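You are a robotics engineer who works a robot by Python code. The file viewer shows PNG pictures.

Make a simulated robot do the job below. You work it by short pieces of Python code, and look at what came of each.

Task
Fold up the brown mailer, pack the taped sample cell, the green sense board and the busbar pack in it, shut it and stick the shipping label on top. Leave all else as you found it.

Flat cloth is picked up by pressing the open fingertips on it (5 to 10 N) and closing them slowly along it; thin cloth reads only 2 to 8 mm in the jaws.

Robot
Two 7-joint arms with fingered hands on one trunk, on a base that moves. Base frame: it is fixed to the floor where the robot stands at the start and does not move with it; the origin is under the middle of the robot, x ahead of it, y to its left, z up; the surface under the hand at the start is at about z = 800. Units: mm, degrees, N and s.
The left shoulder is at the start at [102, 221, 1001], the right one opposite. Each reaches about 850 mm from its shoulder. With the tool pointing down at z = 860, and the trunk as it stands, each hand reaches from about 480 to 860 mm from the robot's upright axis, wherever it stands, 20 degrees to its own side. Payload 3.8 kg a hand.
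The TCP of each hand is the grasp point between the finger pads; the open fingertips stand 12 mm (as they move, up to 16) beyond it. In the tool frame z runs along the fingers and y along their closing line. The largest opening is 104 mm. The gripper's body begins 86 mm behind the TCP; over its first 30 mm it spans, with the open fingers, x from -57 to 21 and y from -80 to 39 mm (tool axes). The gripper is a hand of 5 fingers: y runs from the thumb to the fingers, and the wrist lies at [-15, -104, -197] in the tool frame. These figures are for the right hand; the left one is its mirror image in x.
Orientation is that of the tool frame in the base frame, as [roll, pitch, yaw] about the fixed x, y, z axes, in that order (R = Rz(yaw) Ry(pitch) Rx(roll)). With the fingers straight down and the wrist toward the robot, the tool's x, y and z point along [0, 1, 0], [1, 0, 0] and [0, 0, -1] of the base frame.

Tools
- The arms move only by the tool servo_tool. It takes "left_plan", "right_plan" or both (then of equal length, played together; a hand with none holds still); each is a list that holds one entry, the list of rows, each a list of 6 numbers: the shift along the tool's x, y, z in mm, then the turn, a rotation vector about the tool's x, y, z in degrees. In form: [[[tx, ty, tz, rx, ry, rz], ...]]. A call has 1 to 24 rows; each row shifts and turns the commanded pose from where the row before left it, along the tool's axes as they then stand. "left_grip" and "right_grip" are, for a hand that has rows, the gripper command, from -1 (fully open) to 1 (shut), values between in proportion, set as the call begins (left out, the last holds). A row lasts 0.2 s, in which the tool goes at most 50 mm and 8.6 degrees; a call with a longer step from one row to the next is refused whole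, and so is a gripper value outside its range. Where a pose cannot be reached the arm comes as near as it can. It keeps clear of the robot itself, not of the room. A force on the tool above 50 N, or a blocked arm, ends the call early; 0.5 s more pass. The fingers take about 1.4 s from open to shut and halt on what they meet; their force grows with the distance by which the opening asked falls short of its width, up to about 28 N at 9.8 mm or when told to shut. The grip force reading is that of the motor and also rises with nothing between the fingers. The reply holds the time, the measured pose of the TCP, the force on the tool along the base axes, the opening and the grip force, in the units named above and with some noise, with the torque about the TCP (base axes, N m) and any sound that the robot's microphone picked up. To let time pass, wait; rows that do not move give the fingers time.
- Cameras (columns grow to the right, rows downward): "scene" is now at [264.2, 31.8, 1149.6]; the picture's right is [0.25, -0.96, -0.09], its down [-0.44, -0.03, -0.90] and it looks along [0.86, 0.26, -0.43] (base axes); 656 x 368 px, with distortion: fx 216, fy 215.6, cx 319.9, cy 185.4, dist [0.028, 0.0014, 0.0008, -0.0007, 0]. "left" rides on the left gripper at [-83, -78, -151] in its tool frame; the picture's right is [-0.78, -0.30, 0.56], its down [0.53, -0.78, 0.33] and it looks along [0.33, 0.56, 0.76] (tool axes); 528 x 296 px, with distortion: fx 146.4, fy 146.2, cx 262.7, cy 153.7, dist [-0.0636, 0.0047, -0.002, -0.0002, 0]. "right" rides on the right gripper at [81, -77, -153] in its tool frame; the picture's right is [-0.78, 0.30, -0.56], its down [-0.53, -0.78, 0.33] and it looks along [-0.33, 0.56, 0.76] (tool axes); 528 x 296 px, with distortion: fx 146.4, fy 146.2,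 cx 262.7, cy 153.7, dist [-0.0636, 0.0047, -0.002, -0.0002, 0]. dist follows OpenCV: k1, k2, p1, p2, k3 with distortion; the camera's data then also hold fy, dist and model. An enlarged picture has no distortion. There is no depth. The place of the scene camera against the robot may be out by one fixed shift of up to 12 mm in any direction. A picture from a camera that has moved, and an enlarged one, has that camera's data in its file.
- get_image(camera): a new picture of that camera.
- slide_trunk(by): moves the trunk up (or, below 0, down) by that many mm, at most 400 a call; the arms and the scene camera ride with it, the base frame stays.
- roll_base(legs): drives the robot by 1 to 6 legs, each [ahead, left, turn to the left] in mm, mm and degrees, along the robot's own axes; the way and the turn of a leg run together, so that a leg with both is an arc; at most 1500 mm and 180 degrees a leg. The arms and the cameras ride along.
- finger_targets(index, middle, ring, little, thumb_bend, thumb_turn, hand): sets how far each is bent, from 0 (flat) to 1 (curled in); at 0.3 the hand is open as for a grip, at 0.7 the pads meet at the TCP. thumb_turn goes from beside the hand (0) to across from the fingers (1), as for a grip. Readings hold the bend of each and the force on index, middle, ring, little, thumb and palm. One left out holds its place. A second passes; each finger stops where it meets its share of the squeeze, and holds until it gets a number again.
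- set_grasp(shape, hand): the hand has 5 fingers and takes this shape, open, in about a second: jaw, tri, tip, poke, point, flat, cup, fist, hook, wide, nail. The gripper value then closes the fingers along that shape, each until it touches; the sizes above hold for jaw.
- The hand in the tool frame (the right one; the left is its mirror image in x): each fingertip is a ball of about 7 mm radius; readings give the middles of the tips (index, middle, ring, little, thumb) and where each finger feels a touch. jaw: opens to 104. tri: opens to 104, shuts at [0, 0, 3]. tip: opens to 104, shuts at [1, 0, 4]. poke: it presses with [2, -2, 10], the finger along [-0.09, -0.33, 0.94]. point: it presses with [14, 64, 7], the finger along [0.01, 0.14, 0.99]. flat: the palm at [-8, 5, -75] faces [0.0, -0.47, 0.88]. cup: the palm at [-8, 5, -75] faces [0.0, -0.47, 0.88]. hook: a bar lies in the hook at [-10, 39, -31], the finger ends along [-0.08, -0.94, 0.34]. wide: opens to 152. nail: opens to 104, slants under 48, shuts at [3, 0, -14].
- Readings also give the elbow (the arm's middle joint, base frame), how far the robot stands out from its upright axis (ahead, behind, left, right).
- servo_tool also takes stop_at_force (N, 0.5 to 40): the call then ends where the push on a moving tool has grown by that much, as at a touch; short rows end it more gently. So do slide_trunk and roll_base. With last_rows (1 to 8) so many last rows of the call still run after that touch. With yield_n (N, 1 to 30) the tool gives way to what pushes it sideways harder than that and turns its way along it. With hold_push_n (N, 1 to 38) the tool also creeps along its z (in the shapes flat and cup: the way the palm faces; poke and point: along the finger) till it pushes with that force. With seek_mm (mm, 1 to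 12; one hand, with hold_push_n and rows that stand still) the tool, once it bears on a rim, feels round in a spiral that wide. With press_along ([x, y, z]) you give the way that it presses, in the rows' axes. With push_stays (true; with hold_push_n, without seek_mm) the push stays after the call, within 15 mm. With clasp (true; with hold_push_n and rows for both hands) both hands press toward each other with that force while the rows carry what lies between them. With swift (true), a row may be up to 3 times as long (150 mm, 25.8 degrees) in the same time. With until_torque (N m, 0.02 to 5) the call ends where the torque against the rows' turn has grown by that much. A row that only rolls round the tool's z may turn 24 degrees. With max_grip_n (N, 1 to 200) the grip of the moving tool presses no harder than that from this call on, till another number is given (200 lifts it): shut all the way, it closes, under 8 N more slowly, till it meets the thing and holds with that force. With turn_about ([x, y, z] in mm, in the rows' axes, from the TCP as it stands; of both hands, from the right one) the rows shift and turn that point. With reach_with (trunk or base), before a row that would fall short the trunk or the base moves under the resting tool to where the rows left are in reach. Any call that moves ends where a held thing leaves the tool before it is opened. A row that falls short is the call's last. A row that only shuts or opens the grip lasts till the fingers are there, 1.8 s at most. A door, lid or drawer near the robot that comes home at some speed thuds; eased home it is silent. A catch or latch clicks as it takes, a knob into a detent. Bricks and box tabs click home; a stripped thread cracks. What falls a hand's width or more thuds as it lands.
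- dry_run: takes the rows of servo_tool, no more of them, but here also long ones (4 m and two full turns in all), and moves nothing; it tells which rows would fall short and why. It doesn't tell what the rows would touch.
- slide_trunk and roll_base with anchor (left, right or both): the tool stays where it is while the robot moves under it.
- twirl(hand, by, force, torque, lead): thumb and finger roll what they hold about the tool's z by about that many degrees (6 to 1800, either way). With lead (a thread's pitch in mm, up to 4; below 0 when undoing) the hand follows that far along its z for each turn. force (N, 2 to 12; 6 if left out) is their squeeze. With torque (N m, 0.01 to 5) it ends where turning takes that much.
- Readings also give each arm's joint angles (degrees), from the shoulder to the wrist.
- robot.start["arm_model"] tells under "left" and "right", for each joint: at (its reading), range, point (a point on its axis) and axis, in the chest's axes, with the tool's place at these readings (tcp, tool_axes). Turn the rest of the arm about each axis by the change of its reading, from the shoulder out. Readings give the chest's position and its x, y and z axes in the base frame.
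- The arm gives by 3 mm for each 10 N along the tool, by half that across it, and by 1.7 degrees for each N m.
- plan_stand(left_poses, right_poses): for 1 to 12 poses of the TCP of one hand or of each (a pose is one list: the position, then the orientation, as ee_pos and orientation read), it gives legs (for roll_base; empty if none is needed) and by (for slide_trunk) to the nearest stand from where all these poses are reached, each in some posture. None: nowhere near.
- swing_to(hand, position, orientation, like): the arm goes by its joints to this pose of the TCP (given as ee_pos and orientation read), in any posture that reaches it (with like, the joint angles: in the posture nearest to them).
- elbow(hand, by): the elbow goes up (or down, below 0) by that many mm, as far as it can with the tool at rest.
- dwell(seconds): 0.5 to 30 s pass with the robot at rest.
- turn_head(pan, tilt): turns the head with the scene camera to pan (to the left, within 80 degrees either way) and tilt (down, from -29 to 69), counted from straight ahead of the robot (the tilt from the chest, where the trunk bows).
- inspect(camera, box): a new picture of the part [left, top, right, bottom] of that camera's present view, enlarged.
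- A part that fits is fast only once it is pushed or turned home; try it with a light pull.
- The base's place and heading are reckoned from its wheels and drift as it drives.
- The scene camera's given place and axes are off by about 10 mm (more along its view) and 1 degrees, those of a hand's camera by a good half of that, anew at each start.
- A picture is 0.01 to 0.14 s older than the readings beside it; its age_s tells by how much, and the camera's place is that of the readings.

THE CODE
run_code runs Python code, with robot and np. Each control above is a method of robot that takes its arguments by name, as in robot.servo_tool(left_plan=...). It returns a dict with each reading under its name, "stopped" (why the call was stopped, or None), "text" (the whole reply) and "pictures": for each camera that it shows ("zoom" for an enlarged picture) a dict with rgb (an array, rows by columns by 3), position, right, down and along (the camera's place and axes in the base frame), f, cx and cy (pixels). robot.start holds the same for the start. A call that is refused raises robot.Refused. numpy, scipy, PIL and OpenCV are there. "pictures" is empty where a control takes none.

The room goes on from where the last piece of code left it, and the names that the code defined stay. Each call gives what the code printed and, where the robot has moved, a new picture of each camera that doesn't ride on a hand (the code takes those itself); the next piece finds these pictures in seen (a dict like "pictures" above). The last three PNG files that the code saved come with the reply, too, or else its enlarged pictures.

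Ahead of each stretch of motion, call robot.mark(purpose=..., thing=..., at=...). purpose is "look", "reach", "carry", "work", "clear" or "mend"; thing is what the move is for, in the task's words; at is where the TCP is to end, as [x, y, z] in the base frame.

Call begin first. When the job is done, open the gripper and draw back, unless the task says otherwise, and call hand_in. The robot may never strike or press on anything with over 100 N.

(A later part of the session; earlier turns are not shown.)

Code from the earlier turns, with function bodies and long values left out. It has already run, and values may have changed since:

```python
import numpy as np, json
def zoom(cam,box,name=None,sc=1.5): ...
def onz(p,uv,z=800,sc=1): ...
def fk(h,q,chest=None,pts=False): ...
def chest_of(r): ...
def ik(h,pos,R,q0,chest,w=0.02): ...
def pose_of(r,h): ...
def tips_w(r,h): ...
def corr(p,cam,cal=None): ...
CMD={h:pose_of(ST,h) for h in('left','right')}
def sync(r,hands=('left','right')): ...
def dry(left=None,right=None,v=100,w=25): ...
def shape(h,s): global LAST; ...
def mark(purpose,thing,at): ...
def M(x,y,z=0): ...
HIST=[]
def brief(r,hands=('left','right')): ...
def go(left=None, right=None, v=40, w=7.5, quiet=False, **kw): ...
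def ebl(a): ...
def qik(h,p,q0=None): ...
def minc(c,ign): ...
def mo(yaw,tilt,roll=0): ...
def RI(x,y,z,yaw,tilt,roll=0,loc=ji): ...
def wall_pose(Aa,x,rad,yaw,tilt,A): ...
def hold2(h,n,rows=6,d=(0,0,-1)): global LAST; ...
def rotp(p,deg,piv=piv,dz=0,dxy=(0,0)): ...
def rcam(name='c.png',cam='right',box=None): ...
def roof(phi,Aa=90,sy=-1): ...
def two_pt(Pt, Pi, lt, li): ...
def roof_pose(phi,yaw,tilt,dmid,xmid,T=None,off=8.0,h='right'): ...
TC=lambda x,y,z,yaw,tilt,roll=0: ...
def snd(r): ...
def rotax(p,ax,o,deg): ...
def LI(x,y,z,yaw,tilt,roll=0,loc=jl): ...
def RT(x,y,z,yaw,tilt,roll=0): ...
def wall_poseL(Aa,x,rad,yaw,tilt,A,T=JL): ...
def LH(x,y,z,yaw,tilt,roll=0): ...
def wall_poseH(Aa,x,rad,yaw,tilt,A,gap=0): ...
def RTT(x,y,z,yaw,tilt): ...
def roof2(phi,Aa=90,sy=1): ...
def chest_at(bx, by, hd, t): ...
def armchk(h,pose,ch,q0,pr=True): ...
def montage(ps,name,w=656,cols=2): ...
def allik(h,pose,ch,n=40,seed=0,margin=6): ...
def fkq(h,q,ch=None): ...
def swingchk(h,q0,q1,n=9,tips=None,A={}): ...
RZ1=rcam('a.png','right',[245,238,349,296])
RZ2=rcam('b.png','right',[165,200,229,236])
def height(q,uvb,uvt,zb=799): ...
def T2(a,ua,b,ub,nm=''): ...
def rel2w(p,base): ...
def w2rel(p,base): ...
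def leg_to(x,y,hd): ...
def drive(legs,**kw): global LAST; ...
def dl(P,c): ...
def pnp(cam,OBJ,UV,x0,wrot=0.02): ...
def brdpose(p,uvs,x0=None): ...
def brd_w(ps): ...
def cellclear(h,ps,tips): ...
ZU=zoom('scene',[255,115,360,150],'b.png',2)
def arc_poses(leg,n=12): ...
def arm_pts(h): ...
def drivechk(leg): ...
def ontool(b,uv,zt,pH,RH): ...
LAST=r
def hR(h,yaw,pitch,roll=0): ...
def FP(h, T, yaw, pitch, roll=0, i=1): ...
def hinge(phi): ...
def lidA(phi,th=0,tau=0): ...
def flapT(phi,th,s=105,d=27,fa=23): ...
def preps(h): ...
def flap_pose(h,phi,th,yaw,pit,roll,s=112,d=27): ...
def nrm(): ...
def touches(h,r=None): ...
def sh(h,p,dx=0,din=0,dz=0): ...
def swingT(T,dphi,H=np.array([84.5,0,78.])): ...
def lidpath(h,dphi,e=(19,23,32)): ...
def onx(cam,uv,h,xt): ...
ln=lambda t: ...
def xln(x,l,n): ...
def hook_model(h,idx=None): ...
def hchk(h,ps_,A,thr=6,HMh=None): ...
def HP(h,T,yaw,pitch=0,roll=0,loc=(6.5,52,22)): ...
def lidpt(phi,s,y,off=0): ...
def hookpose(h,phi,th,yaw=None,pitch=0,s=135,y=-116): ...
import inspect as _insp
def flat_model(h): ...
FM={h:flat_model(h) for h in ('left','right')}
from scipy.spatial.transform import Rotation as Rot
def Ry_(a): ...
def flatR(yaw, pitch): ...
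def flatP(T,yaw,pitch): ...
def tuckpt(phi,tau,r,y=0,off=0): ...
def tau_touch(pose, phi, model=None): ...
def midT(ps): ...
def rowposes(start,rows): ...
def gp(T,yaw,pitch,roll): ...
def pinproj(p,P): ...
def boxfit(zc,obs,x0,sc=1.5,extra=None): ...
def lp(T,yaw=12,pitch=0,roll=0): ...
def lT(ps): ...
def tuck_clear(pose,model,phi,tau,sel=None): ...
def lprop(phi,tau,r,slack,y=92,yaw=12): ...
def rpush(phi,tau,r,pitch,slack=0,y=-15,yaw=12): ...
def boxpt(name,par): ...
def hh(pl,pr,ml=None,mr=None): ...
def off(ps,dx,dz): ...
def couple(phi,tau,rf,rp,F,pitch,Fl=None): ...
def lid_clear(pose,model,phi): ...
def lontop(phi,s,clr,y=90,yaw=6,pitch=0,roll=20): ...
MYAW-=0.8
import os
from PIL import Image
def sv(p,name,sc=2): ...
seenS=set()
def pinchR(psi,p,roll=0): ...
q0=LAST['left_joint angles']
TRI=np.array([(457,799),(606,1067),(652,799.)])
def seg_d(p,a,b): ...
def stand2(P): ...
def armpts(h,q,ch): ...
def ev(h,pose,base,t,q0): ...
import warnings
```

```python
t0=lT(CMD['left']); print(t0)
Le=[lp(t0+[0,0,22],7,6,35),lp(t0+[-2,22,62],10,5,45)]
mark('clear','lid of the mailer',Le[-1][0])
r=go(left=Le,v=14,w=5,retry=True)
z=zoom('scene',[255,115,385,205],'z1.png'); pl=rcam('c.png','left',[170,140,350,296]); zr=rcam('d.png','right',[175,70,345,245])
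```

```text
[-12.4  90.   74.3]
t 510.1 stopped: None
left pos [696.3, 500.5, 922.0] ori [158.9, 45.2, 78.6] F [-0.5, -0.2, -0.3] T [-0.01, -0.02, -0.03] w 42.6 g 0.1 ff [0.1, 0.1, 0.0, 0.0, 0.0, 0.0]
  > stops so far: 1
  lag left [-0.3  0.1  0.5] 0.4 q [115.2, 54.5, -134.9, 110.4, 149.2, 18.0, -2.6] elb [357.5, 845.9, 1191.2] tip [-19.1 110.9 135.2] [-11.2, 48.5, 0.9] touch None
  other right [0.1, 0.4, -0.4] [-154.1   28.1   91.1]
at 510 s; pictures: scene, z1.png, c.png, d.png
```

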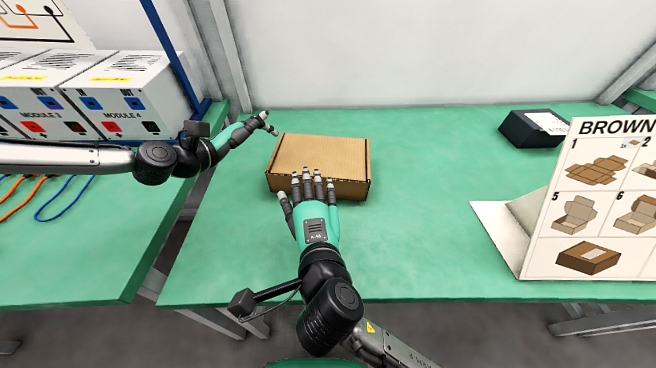

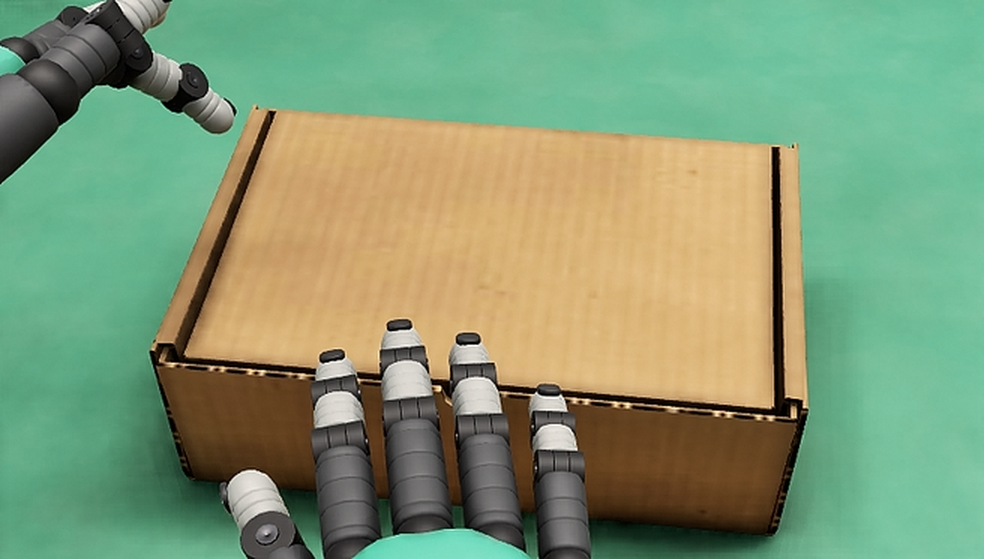

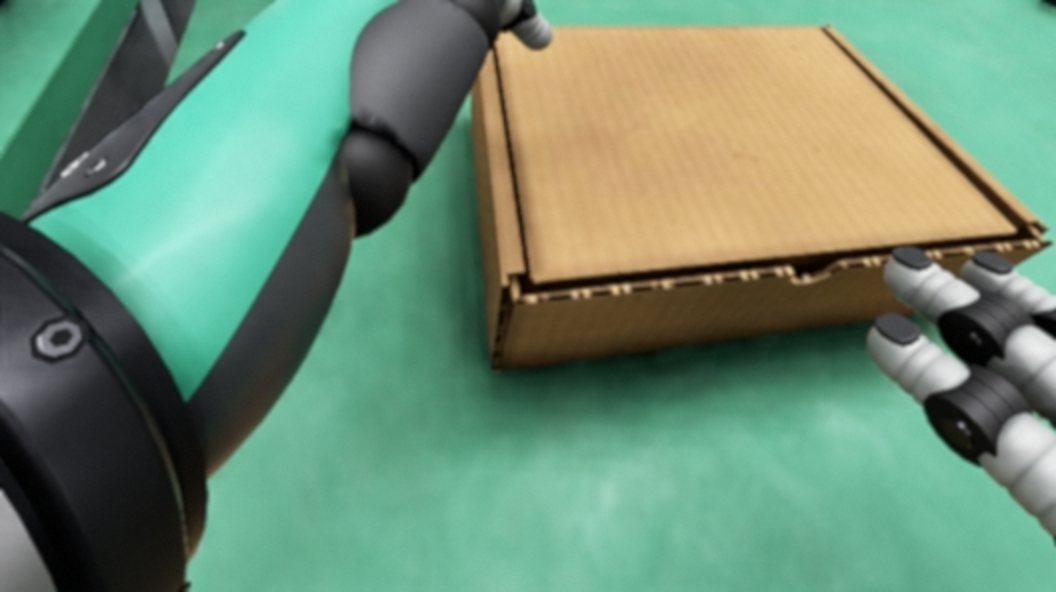

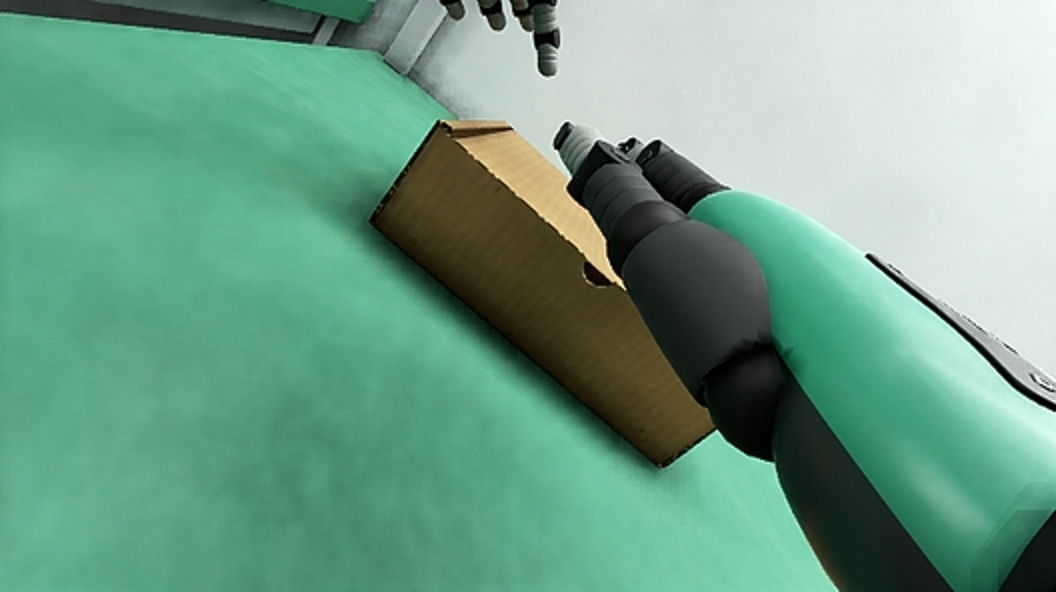

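```python
PB=(186,80,-36)
b0=LAST['robot x, y, heading']
def Rzd(a): return Rot.from_euler('z',a,degrees=True).as_matrix()
def carry_pose(pose,bfrom,bto):
    return (rel2w(w2rel(pose[0],bfrom),bto),Rzd(bto[2]-bfrom[2])@pose[1])
PICK=(np.array([835,-266,874.]),pinchR(-77,30))
TRV_at=(np.array([822,-70,1010.]),pinchR(-74,28))
TRV=carry_pose(TRV_at,PB,b0); print(TRV[0])
q0=LAST['left_joint angles']
q1,s=ev('left',TRV,tuple(b0),0.68,q0); print(s)
q2,s=ev('left',PICK,PB,0.68,q1); print(s)
sols=allik('left',PICK,chest_at(*PB,0.68),n=40)
for s_ in sorted(sols,key=lambda q:q[2]):
    pts,rad,p,R=armpts('left',s_,chest_at(*PB,0.68)); print(np.round(s_),np.round(pts[7]),round((stand2(pts)-rad).min()))
# right park
Rp_=Rzd(b0[2]+5)@Ry_(-55)@Rzd(-MYAW)@hR('right',0,0,90)
wr=rel2w(np.array([290,-230,965.]),b0)
RPK=(wr-Rp_@np.array([-15,-104,-197.]),Rp_)
qr,s=ev('right',RPK,tuple(b0),0.68,LAST['right_joint angles']); print(s,RPK[0])
print(dry(left=[TRV],v=50,w=10)['text'][:200]); print(dry(right=[RPK],v=50,w=10)['text'][:200])
```

```text
[ 726.   651.7 1010. ]
q[ 124.   69. -146.   98.   75.   44.   17.] err 0,0 elb[ 292.  884. 1185.] wr[ 559.  800. 1010.] stand 657@17
q[  88.   24. -132.   49.   88.   51.   21.] err 0,0 elb[ 630.  152. 1084.] wr[799. -45. 882.] stand 45@17
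[  89.   23. -135.   49.   91.   53.   21.] [ 630.  148. 1088.] 45
[  88.   24. -133.   49.  -91.  -52. -159.] [ 630.  150. 1086.] 45
[  83.   27. -119.   49.   77.   47.   22.] [ 629.  166. 1069.] 45
[  82.   27. -116.   49. -106.  -46. -158.] [ 629.  169. 1065.] 45
[  81.   28. -114.   49.   72.   45.   23.] [ 628.  171. 1063.] 45
[ 61.  28. -67.  49.  20.  33.  40.] [602. 191. 999.] 45
[ 60.  27. -64.  49.  16.  33.  42.] [599. 191. 995.] 45
[ 58.  27. -60.  49.  10.  33.  45.] [595. 190. 989.] 45
[ 58.  26. -59.  49.   9.  33.  45.] [594. 190. 988.] 45
[ 54.  24. -48.  49.  -7.  33.  53.] [583. 186. 974.] 45
[ 52.  22. -42.  49. -15.  33.  57.] [577. 182. 967.] 43
[ 52.  22. -41.  49. -17.  33.  57.] [576. 182. 966.] 43
[  47.   14.  -22.   49.  136.  -37. -111.] [553. 163. 947.] 28
[  46.   -4.   16.   49.   90.  -52. -102.] [511. 104. 940.] -11
[  46.   -5.   18.   49.   88.  -53. -102.] [510. 100. 941.] -13
[  46.   -5.   19.   49.   88.  -53. -102.] [510. 100. 941.] -14
[  48.   -9.   28.   49.   79.  -57. -103.] [503.  84. 947.] -23
[  50.  -11.   34.   49.   73.  -59. -103.] [501.  75. 952.] -28
q[ 17.  68. -44. 132. -80. -62. 119.] err 0,0 elb[ 217.  -87. 1029.] wr[415. 168. 965.] stand 133@16 [ 621.7  201.8 1044.2]
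every row is in reach
left fingertips at the last pose, as now bent (base frame): [[738.0, 628.0, 1052.0], [758.0, 640.0, 1113.0], [765.0, 662.0, 1107.0], [763.0, 692.0, 1094.0], [689.0, 628.0, 1083.0]]
every row is in reach
left fingertips at the last pose, as now bent (base frame): [[738.0, 628.0, 1052.0], [758.0, 640.0, 1113.0], [765.0, 662.0, 1107.0], [763.0, 692.0, 1094.0], [689.0, 628.0, 1083.0
every row is in reach
right fingertips at the last pose, as now bent (base frame): [[607.0, 211.0, 1142.0], [616.0, 189.0, 1151.0], [612.0, 166.0, 1144.0], [598.0, 143.0, 1122.0], [578.0, 237.0, 1106.0]]
every row is in reach
right fingertips at the last pose, as now bent (base frame): [[607.0, 211.0, 1142.0], [616.0, 189.0, 1151.0], [612.0, 166.0, 1144.0], [598.0, 143.0, 1122.0], [578.0, 237.0, 1106.
at 510 s; pictures: scene
```

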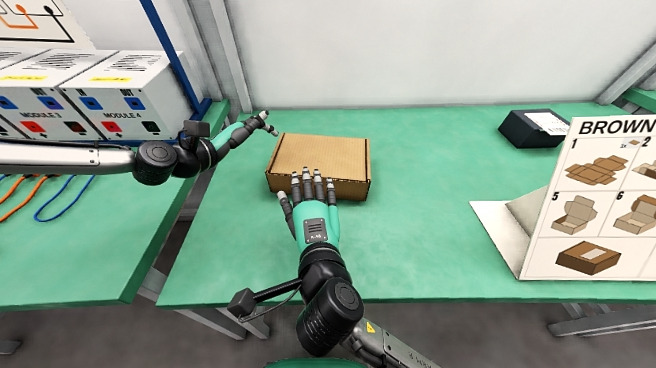

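```python
def sweep(leg,Q):
    b0=LAST['robot x, y, heading']; ch=chest_of(LAST)
    for h,q in Q.items():
        pts,rad,p,R=armpts(h,q,ch); P,Rr,N=FM[h]
        pts=np.vstack([pts,p+P@R.T]); rad=np.r_[rad,Rr]
        rel=np.array([w2rel(x,b0) for x in pts]); o=[]
        for b in arc_poses(leg):
            W=np.array([rel2w(x,b) for x in rel]); o.append(round((stand2(W)-rad).min()))
        print(h,o,'lowest',round((pts[:,2]-rad).min()))
leg=leg_to(*PB); print(leg,[np.round(b) for b in arc_poses(leg)][::2])
sweep(leg,{'left':q1,'right':qr})
sync(LAST)
mark('reach','shipping label',TRV[0])
r=go(left=[TRV],right=[RPK],v=40,w=7.5)
shape('left','tip')
print(LAST['left_fingertips'],LAST['left_bend'],LAST['left_width'])
sweep(leg_to(*PB),{h:LAST[h+'_joint angles'] for h in ('left','right')})
```

```text
[157.96593534989162, -286.83617871192286, -36.3] [array([125., 396.,   0.]), array([151., 343.,  -6.]), array([170., 286., -13.]), array([183., 228., -19.]), array([189., 169., -26.]), array([189., 110., -33.])]
left [618, 563, 509, 456, 403, 352, 304, 259, 220, 175, 124, 77] lowest 953
right [133, 91, 54, 47, 37, 42, 52, 64, 78, 95, 114, 135] lowest 905
t 512.4 stopped: None
left pos [727.0, 650.2, 1009.4] ori [118.5, -0.1, 52.3] F [-0.2, 0.0, -0.5] T [-0.01, -0.02, 0.0] w 42.6 g 0.0 ff [0.0, 0.1, 0.0, 0.0, 0.0, 0.0]
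right pos [623.2, 202.2, 1042.8] ori [96.8, -0.1, 95.2] F [-0.1, -0.2, 0.5] T [-0.03, -0.04, -0.02] w 38.8 g 0.0 ff [0.0, 0.0, 0.0, 0.0, 0.0, 0.0]
  > stops so far: 1
  lag left [ 1.  -1.5 -0.6] 0.5 q [105.8, 74.3, -122.9, 99.3, 65.5, 36.0, 20.4] elb [278.8, 896.1, 1149.3] tip [-28.1 246.  244.1] [-11.2, 48.5, 0.9] touch None
  lag right [ 1.5  0.4 -1.4] 0.2 q [3.9, 61.1, -30.3, 132.2, -84.6, -54.2, 119.0] elb [188.1, -68.5, 999.5] tip [ -89.6 -186.1  302. ] [11.3, 96.0, -24.6] touch None
left tip [[0.1, 57.1, 2.5], [9.6, -3.5, -44.6], [24.7, -7.1, -50.7], [38.7, -9.4, -55.8], [-6.1, -54.0, 4.5]] [0.31, 0.92, 0.93, 0.92, 0.33, 0.94]
[[0.1, 57.1, 2.5], [9.6, -3.5, -44.6], [24.7, -7.1, -50.7], [38.7, -9.4, -55.8], [-6.1, -54.0, 4.5]] [0.31, 0.92, 0.93, 0.92, 0.33, 0.94] 97.6
left [613, 559, 505, 451, 399, 348, 299, 254, 215, 172, 120, 73] lowest 950
right [132, 87, 49, 44, 36, 42, 51, 63, 78, 95, 114, 135] lowest 901
at 514 s; pictures: scene
```

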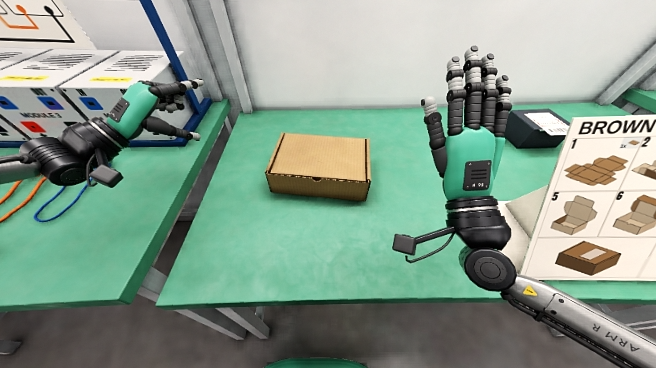

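```python
def leg_between(a,b):
    th=b[2]-a[2]; d=(Rzd(-(a[2]+th/2))@np.array([b[0]-a[0],b[1]-a[1],0]))[:2]/np.sinc(np.radians(th/2)/np.pi)
    return [float(d[0]),float(d[1]),float(th)]
def arc_from(a,leg,n=10):
    out=[]
    for t in np.linspace(0,1,n):
        th=leg[2]*t; d=Rzd(a[2]+th/2)@np.array([leg[0]*t,leg[1]*t,0])*np.sinc(np.radians(th/2)/np.pi)
        out.append((a[0]+d[0],a[1]+d[1],a[2]+th))
    return out
def sweep2(stops,extra=None):
    b0=tuple(LAST['robot x, y, heading']); ch=chest_of(LAST); legs=[];poses=[];a=b0
    for b in stops:
        lg=leg_between(a,b); legs.append(lg); poses+=arc_from(a,lg,7); a=b
    for h in ('left','right'):
        pts,rad,p,R=armpts(h,LAST[h+'_joint angles'],ch); P,Rr,N=FM[h]
        pts=np.vstack([pts,p+P@R.T]); rad=np.r_[rad,Rr]
        rel=np.array([w2rel(x,b0) for x in pts])
        print(h,[round((stand2(np.array([rel2w(x,b) for x in rel]))-rad).min()) for b in poses])
    print('max x',max(p[0] for p in poses),poses[-1]); return legs
print(leg_between(LAST['robot x, y, heading'],PB),leg_to(*PB))
legs=sweep2([(135,235,-20),PB])
mark('reach','shipping label',TRV_at[0])
r=drive(legs)
r=robot.turn_head(pan=8,tilt=36)
LAST=r if 'left_ee_pos' in r else LAST
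pl=rcam('c.png','left')
```

```text
[157.96593534989162, -286.83617871192286, -36.3] [157.96593534989162, -286.83617871192286, -36.3]
left [613, 557, 500, 443, 386, 329, 273, 273, 236, 204, 178, 150, 108, 73]
right [132, 89, 58, 63, 65, 79, 96, 96, 98, 102, 108, 116, 125, 135]
max x 186.0 (np.float64(186.0), np.float64(79.99999999999997), np.float64(-36.0))
t 517.0 stopped: None
left pos [822.1, -70.3, 1008.7] ori [118.2, -0.3, 15.7] F [0.0, 0.6, -0.4] T [0.03, -0.01, -0.02] w 95.6 g 0.1 ff [0.1, 0.0, 0.0, 0.0, 0.1, 0.1]
right pos [470.4, -367.7, 1042.6] ori [97.1, -0.1, 58.6] F [-0.2, -0.2, 1.1] T [-0.01, -0.03, -0.01] w 38.8 g 0.0 ff [0.1, 0.1, 0.0, 0.0, 0.1, 0.0]
  > stops so far: 1
[193.0, 86.0, -36.6] [105.5, 74.4, -122.8, 99.3, 65.8, 36.5, 19.9] [609.0, 396.3, 1151.0] [3.8, 61.3, -30.2, 132.3, -84.4, -54.1, 119.1] [-37.3, -328.8, 996.5]
at 519 s; pictures: scene, c.png
```

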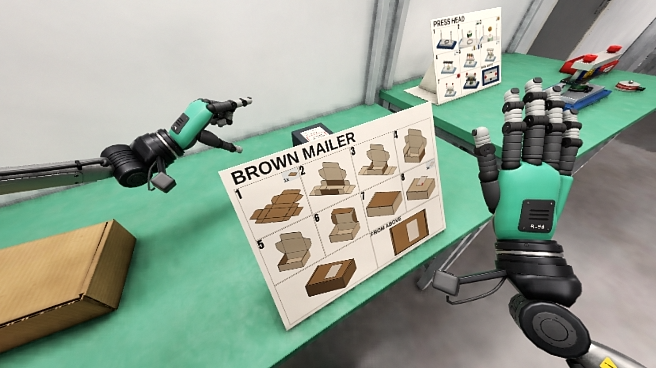

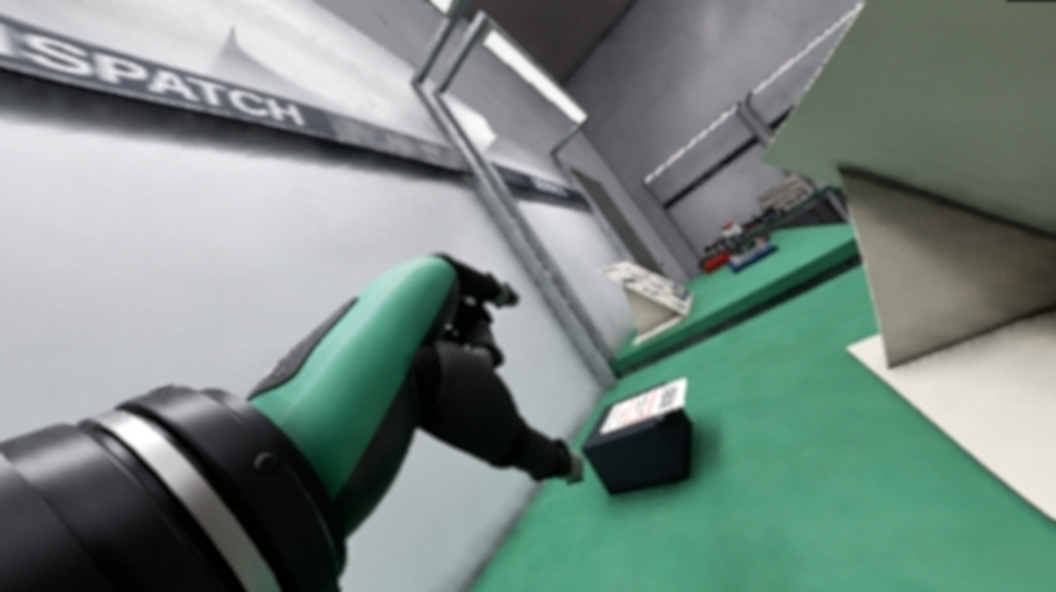

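```python
LA1=rcam('c.png','left',[280,180,368,252])
zs1=zoom('scene',[295,170,445,300],'z1.png')
zs2=zoom('scene',[270,112,350,157],'d.png')
print(pose_of(LAST,'left')[0],LA1['position'])
```

```text
[ 822.9  -67.8 1010.1] [ 697.5   71.7 1010.6]
at 523 s; pictures: c.png, z1.png, d.png
```

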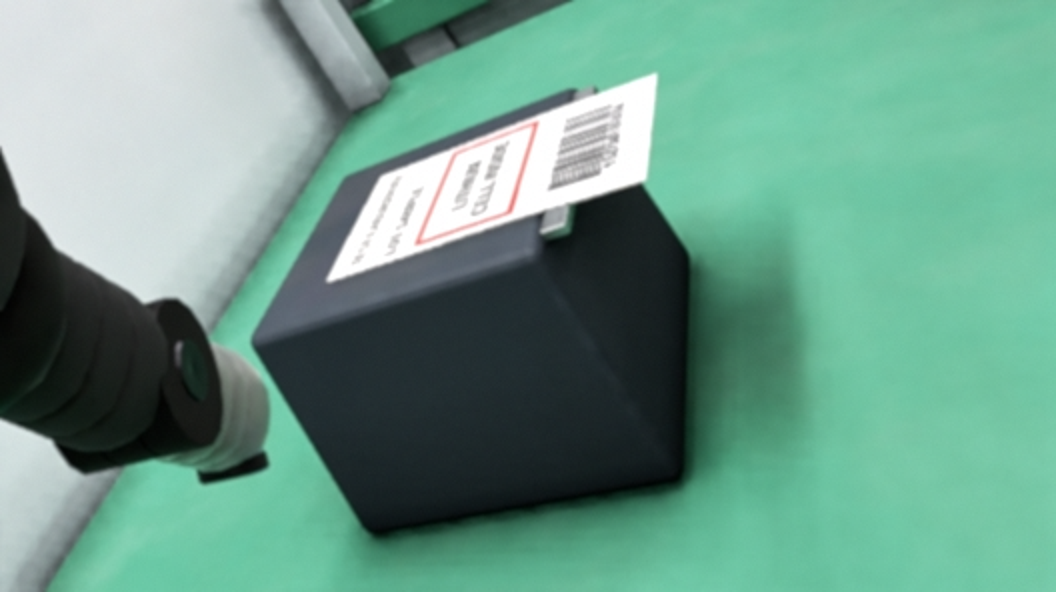

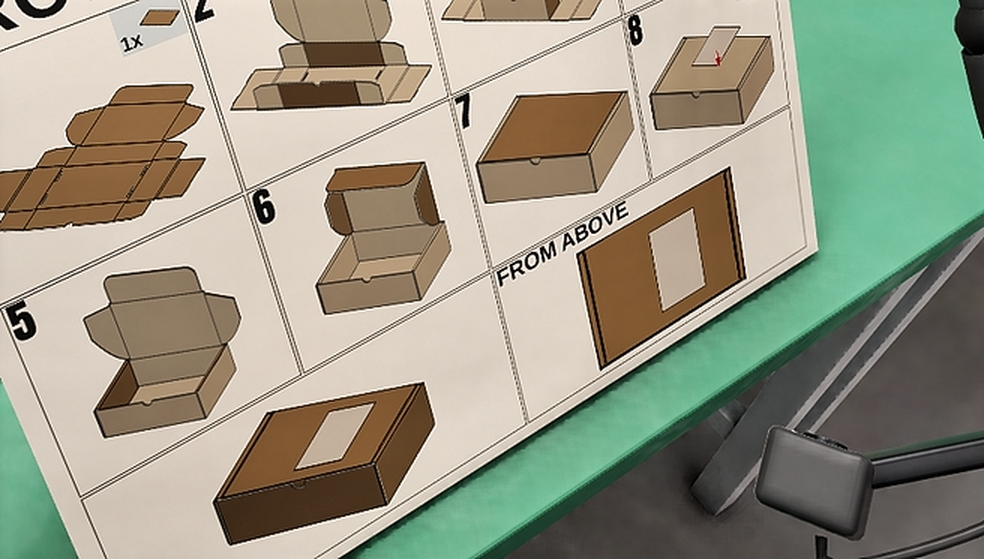

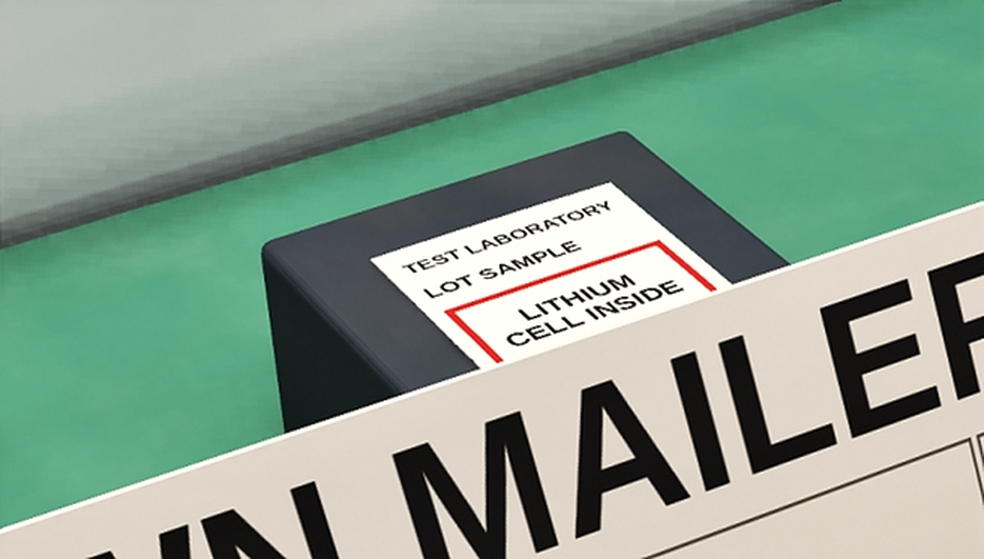

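```python
for nm,p in (('raw',LA1),('corr',corr(LA1,'left'))):
    print(nm)
    for zz in (870,874):
        C=[onz(p,uv,zz,2) for uv in [(328,281),(382,173),(657,73),(644,182)]]
        print(zz,np.round(C).tolist(),'len',np.linalg.norm(C[0]-C[3]).round(),np.linalg.norm(C[1]-C[2]).round(),'wid',np.linalg.norm(C[0]-C[1]).round(),np.linalg.norm(C[2]-C[3]).round())
    print('foot',onz(p,(372,533),799,2),onz(p,(683,482),799,2),'h',height(p,(372,533),(252,345)),'bar',onz(p,(570,232),871,2))
s2=corr(zs2,'scene')
print([onz(s2,uv,873,1.5) for uv in [(371,259),(611,182)]])
```

```text
raw
870 [[932.0, -253.0, 870.0], [938.0, -333.0, 870.0], [822.0, -332.0, 870.0], [819.0, -253.0, 870.0]] len 113.0 116.0 wid 81.0 79.0
874 [[925.0, -244.0, 874.0], [931.0, -322.0, 874.0], [819.0, -321.0, 874.0], [815.0, -244.0, 874.0]] len 110.0 113.0 wid 78.0 77.0
foot [ 953.2 -227.8  799. ] [ 849.2 -230.5  799. ] h (np.float64(69.5), np.float64(2.222450317475806)) bar [ 837.8 -234.6  871. ]
corr
870 [[945.0, -263.0, 870.0], [950.0, -344.0, 870.0], [831.0, -343.0, 870.0], [829.0, -264.0, 870.0]] len 117.0 118.0 wid 81.0 79.0
874 [[939.0, -254.0, 874.0], [943.0, -333.0, 874.0], [828.0, -332.0, 874.0], [825.0, -255.0, 874.0]] len 113.0 115.0 wid 79.0 77.0
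foot [ 964.4 -233.5  799. ] [ 858.5 -236.4  799. ] h (np.float64(71.25), np.float64(1.99597522159685)) bar [ 848.8 -244.8  871. ]
[array([ 940.6, -253.7,  873. ]), array([ 943.8, -330. ,  873. ])]
at 523 s; pictures: none, as the robot has not moved
```

```python
PSI=-77; RP=pinchR(PSI,30); HD=np.array([np.cos(np.radians(PSI)),np.sin(np.radians(PSI)),0])
PIN=np.array([837.,-274.,872.5]); PLOC=np.array([-1.,0,4])   # pinch point in the tool frame
def pinpose(P,R=None):
    R=RP if R is None else R
    return (np.array(P)-R@PLOC,R)
PRE=pinpose(PIN-48*HD)
WP=[pinpose(PIN-100*HD+[0,0,45]),PRE]
d_=dry(left=WP+[pinpose(PIN)],v=40,w=10); print(d_['text'][:200])
sync(LAST)
mark('reach','shipping label',PRE[0])
r=go(left=WP,v=28,w=7,left_grip=0.1,max_grip_n=12)
print(tips_w(LAST,'left'),LAST['left_fingertips'])
LA2=rcam('c.png','left',[235,105,355,215]); rcam('d.png','left')
```

```text
every row is in reach
left fingertips at the last pose, as now bent (base frame): [[844.0, -300.0, 923.0], [836.0, -227.0, 896.0], [850.0, -215.0, 897.0], [859.0, -206.0, 899.0], [830.0, -242.0, 824.0]]
every row is in reach
left fingertips at the last pose, as now bent (base frame): [[844.0, -300.0, 923.0], [836.0, -227.0, 896.0], [850.0, -215.0, 897.0], [859.0, -206.0, 899.0], [830.0, -242.0, 824.0
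t 527.0 stopped: None
left pos [827.5, -225.1, 873.2] ori [119.9, 0.0, 13.0] F [0.4, -0.5, 0.8] T [-0.04, 0.01, -0.01] w 46.5 g 0.0 ff [0.0, 0.0, 0.0, 0.0, 0.0, 0.0]
  > stops so far: 1
  lag left [ 1.1 -1.5 -1.3] 0.1 q [83.2, 36.2, -117.7, 61.6, 77.0, 46.5, 16.0] elb [645.6, 216.6, 1075.5] tip [ 153.6 -620.1  107.4] [0.0, 29.6, 4.3] touch None
  other right [0.3, 0.0, -0.2] [-176.4 -774.5  301. ]
[[ 831.7 -243.1  896.7]
 [ 826.3 -181.1  893.5]
 [ 841.3 -170.   894.3]
 [ 850.6 -160.8  896.9]
 [ 825.2 -212.5  845.1]] [[0.0, 29.6, 4.3], [8.7, -3.9, -47.5], [25.8, -6.9, -54.4], [37.0, -8.1, -61.6], [0.6, -30.7, 2.9]]
at 527 s; pictures: scene, c.png, d.png
```

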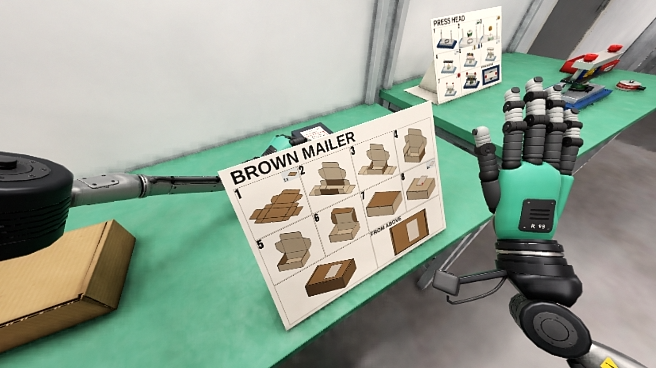

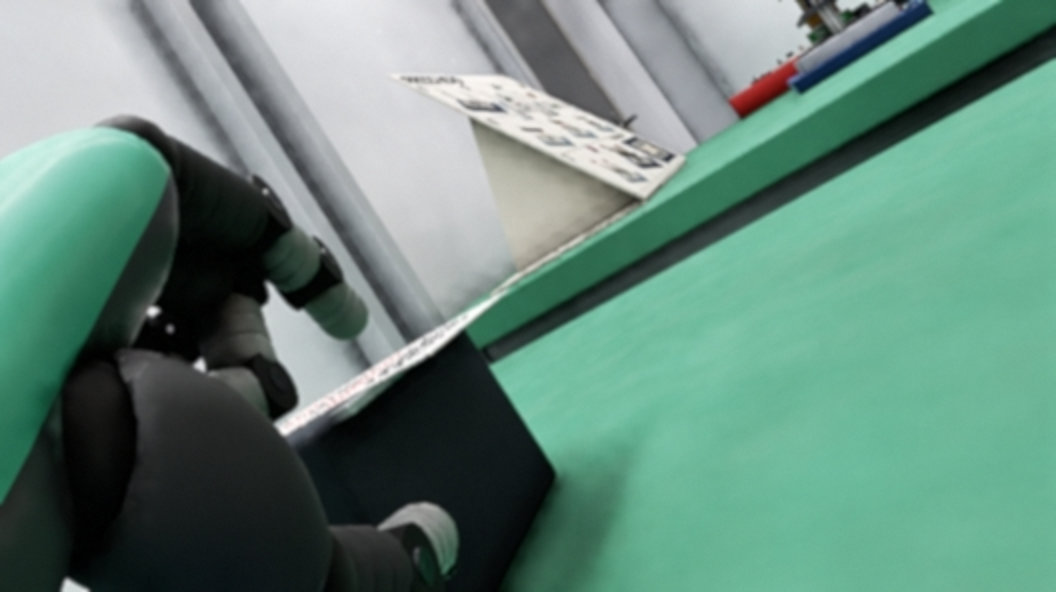

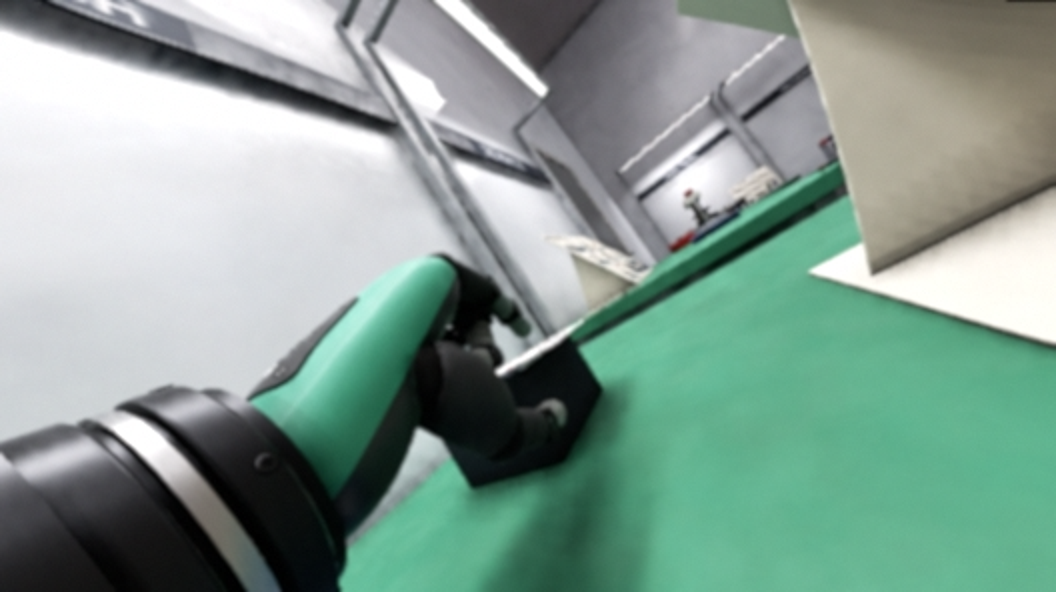

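```python
from PIL import ImageDraw
LA3=rcam('d.png','left',[245,140,315,200])
def mk(p,pts,name,sc=2):
    im=Image.fromarray(np.array(p['rgb']).astype('uint8')).resize((p['rgb'].shape[1]*sc,p['rgb'].shape[0]*sc),Image.LANCZOS); d=ImageDraw.Draw(im)
    for nm,P in pts:
        uv=(pinproj(p,P)+0.5)*sc; d.ellipse([uv[0]-3,uv[1]-3,uv[0]+3,uv[1]+3],outline=(255,0,0)); d.text((uv[0]+6,uv[1]-12),nm,fill=(255,0,0)); print(nm,uv.round())
    im.save(name)
TW=tips_w(LAST,'left')
c3=corr(LA3,'left'); print(c3['position'])
pts=[('NL',(826,-257,872.5)),('NR',(829,-335,872.5)),('FL',(941,-256,872.5)),('bar',(849,-245,870)),('idx',TW[0]),('th',TW[4])]
mk(c3,pts,'c.png'); mk(corr(LA2,'left'),pts,'a.png')
```

```text
[717.  -78.5 887.4]
NL [502. 319.]
NR [655. 191.]
FL [ 47. 582.]
bar [362. 427.]
idx [339. 223.]
th [480. 641.]
NL [430. 359.]
NR [511. 291.]
FL [187. 500.]
bar [355. 417.]
idx [342. 308.]
th [418. 531.]
at 527 s; pictures: d.png, c.png, a.png
```

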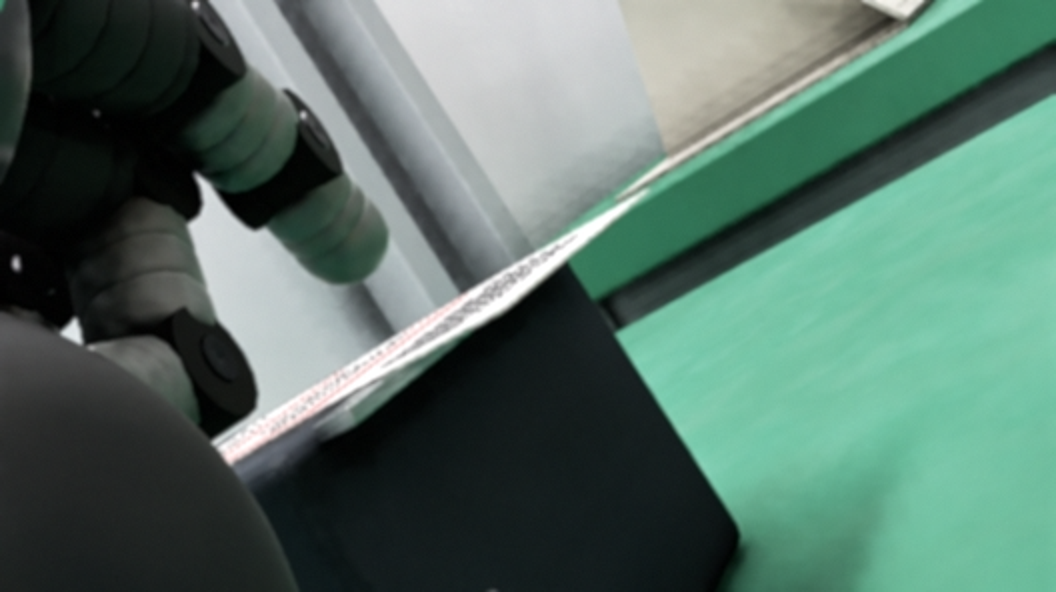

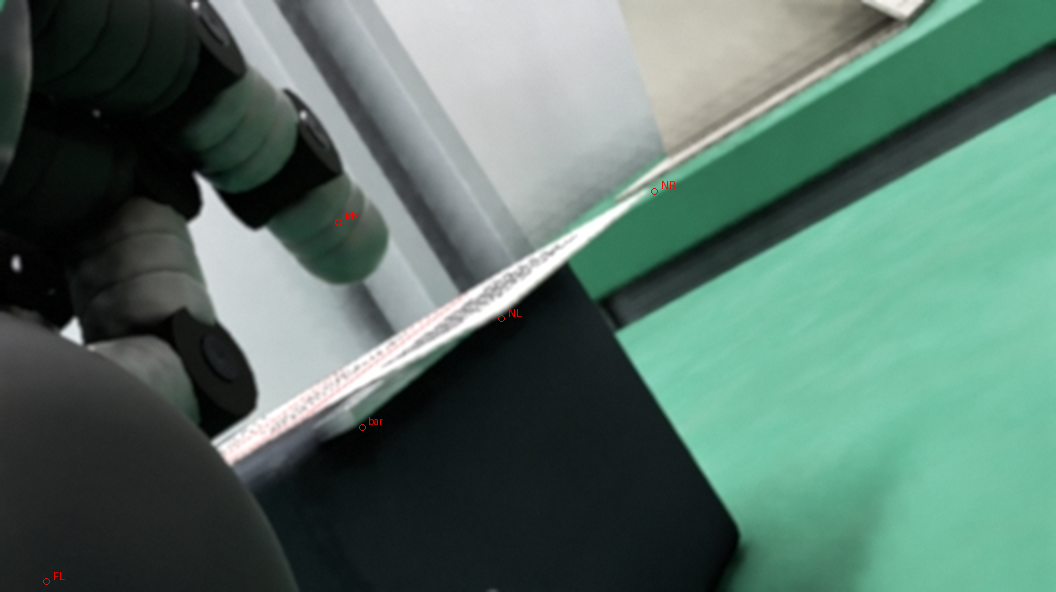

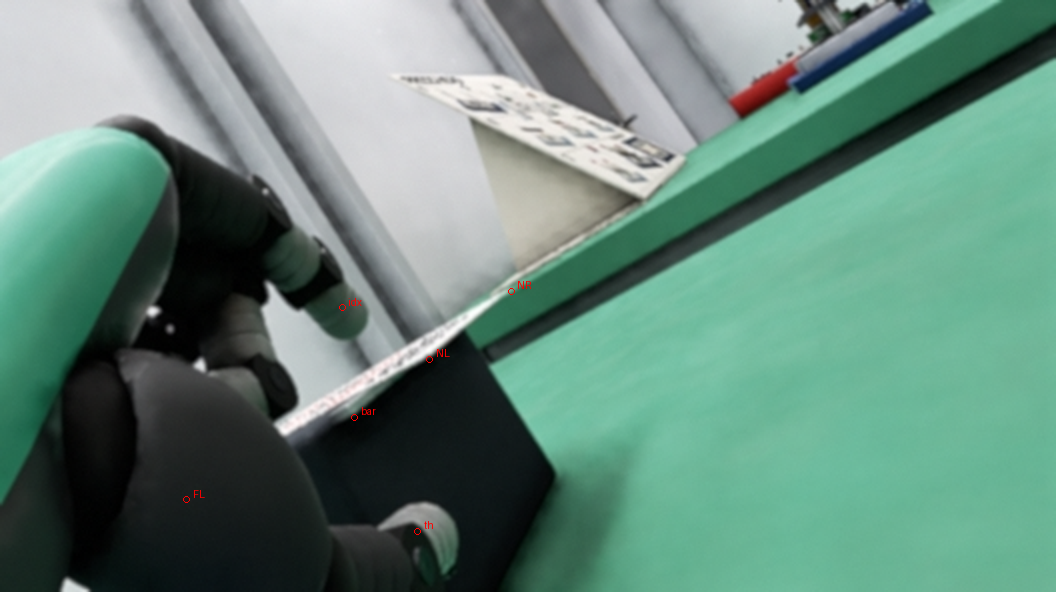

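```python
sync(LAST,('left',)); PIN=np.array([837.,-274.,873.5])
mark('reach','shipping label',pinpose(PIN)[0])
r=go(left=[pinpose(PIN)],v=14,w=5)
print(tips_w(LAST,'left')[[0,4]],LAST['left_finger forces'])
r=robot.servo_tool(left_plan=[[[0,0,0,0,0,0]]*2],left_grip=1,max_grip_n=10); LAST=r; HIST.append(r); brief(r,('left',))
print(tips_w(LAST,'left')[[0,4]],LAST['left_fingertips'],LAST['left_touch'],snd(r))
LA3=rcam('d.png','left',[225,130,325,215]); zs2=zoom('scene',[270,112,350,157],'z1.png')
```

```text
t 528.2 stopped: None
left pos [836.7, -269.2, 876.4] ori [119.9, 0.0, 13.1] F [-0.4, 0.3, -0.1] T [0.02, 0.0, -0.01] w 46.5 g 0.1 ff [0.0, 0.1, 0.0, 0.0, 0.0, 0.0]
  > stops so far: 1
  lag left [-0.5  1.2  0.9] 0.1 q [83.0, 26.4, -119.2, 49.6, 78.2, 46.0, 20.9] elb [635.0, 166.9, 1069.8] tip [ 167.6 -662.9  110.6] [0.0, 29.6, 4.3] touch None
  other right [-0.3, -0.1, -0.1] [-176.4 -774.5  300.9]
[[ 840.9 -287.2  899.9]
 [ 834.4 -256.6  848.3]] [0.0, 0.1, 0.0, 0.0, 0.0, 0.0]
t 530.7 stopped: None
left pos [836.3, -268.8, 878.9] ori [119.6, 0.0, 13.0] F [2.1, -2.3, 5.4] T [-0.05, 0.04, -0.01] w 0.0 g 9.9 ff [11.6, 0.1, 0.0, 0.0, 5.3, 0.1]
  > stops so far: 1
[[ 835.  -276.2  881.4]
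 [ 835.5 -268.1  873.3]] [[-2.9, 5.6, 4.8], [9.3, -4.2, -51.2], [24.7, -6.8, -58.5], [35.7, -7.6, -64.7], [-0.6, -5.3, 2.0]] [[-1.6, 1.5, 5.9], None, None, None, [-0.5, -0.9, -0.8]] []
at 531 s; pictures: scene, d.png, z1.png
```

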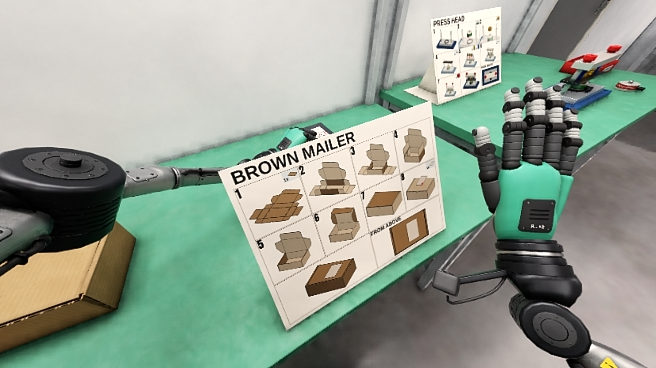

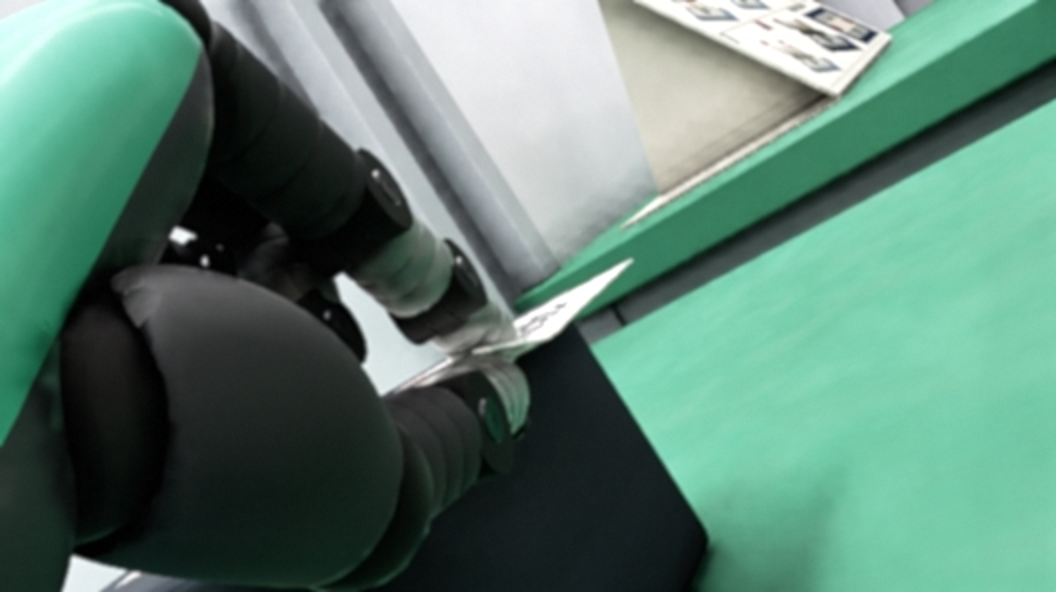

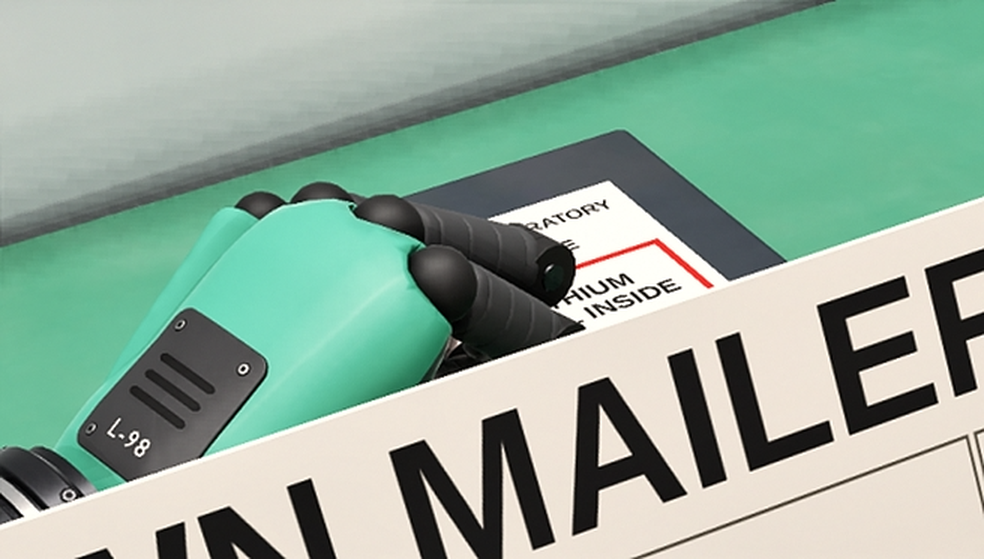

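```python
mark('carry','shipping label',pinpose(PIN+[-8,0,30])[0])
r=go(left=[pinpose(PIN+[-1,0,10]),pinpose(PIN+[-8,-2,30])],v=6,w=5)
print(tips_w(LAST,'left')[[0,4]],LAST['left_fingertips'],LAST['left_touch'],snd(r))
LA3=rcam('d.png','left',[215,120,335,225]); zs2=zoom('scene',[260,100,360,157],'z1.png')
```

```text
t 532.4 stopped: None
left pos [827.5, -272.5, 906.7] ori [120.1, 0.0, 13.0] F [0.5, -0.1, 0.7] T [0.03, 0.05, -0.01] w 0.0 g 9.8 ff [9.7, 0.0, 0.0, 0.0, 9.0, 0.1]
  > stops so far: 1
  lag left [-1.7 -0.1  1.2] 0.1 q [86.5, 30.9, -116.7, 58.8, 79.5, 41.5, 16.4] elb [645.5, 183.9, 1089.7] tip [ 158.8 -667.3  140.8] [-3.1, 0.2, 2.6] touch [[1.5, -1.8, 3.6], None, None, None, [0.8, -1.8, 2.1]]
  other right [-0.2, 0.7, -0.2] [-176.4 -774.5  300.9]
[[ 825.  -275.5  905.6]
 [ 832.7 -269.6  902.4]] [[-3.1, 0.2, 2.6], [9.5, -3.0, -59.1], [25.0, -5.1, -65.7], [37.0, -5.1, -70.2], [5.7, -4.6, 0.7]] [[1.5, -1.8, 3.6], None, None, None, [0.8, -1.8, 2.1]] []
at 532 s; pictures: scene, d.png, z1.png
```

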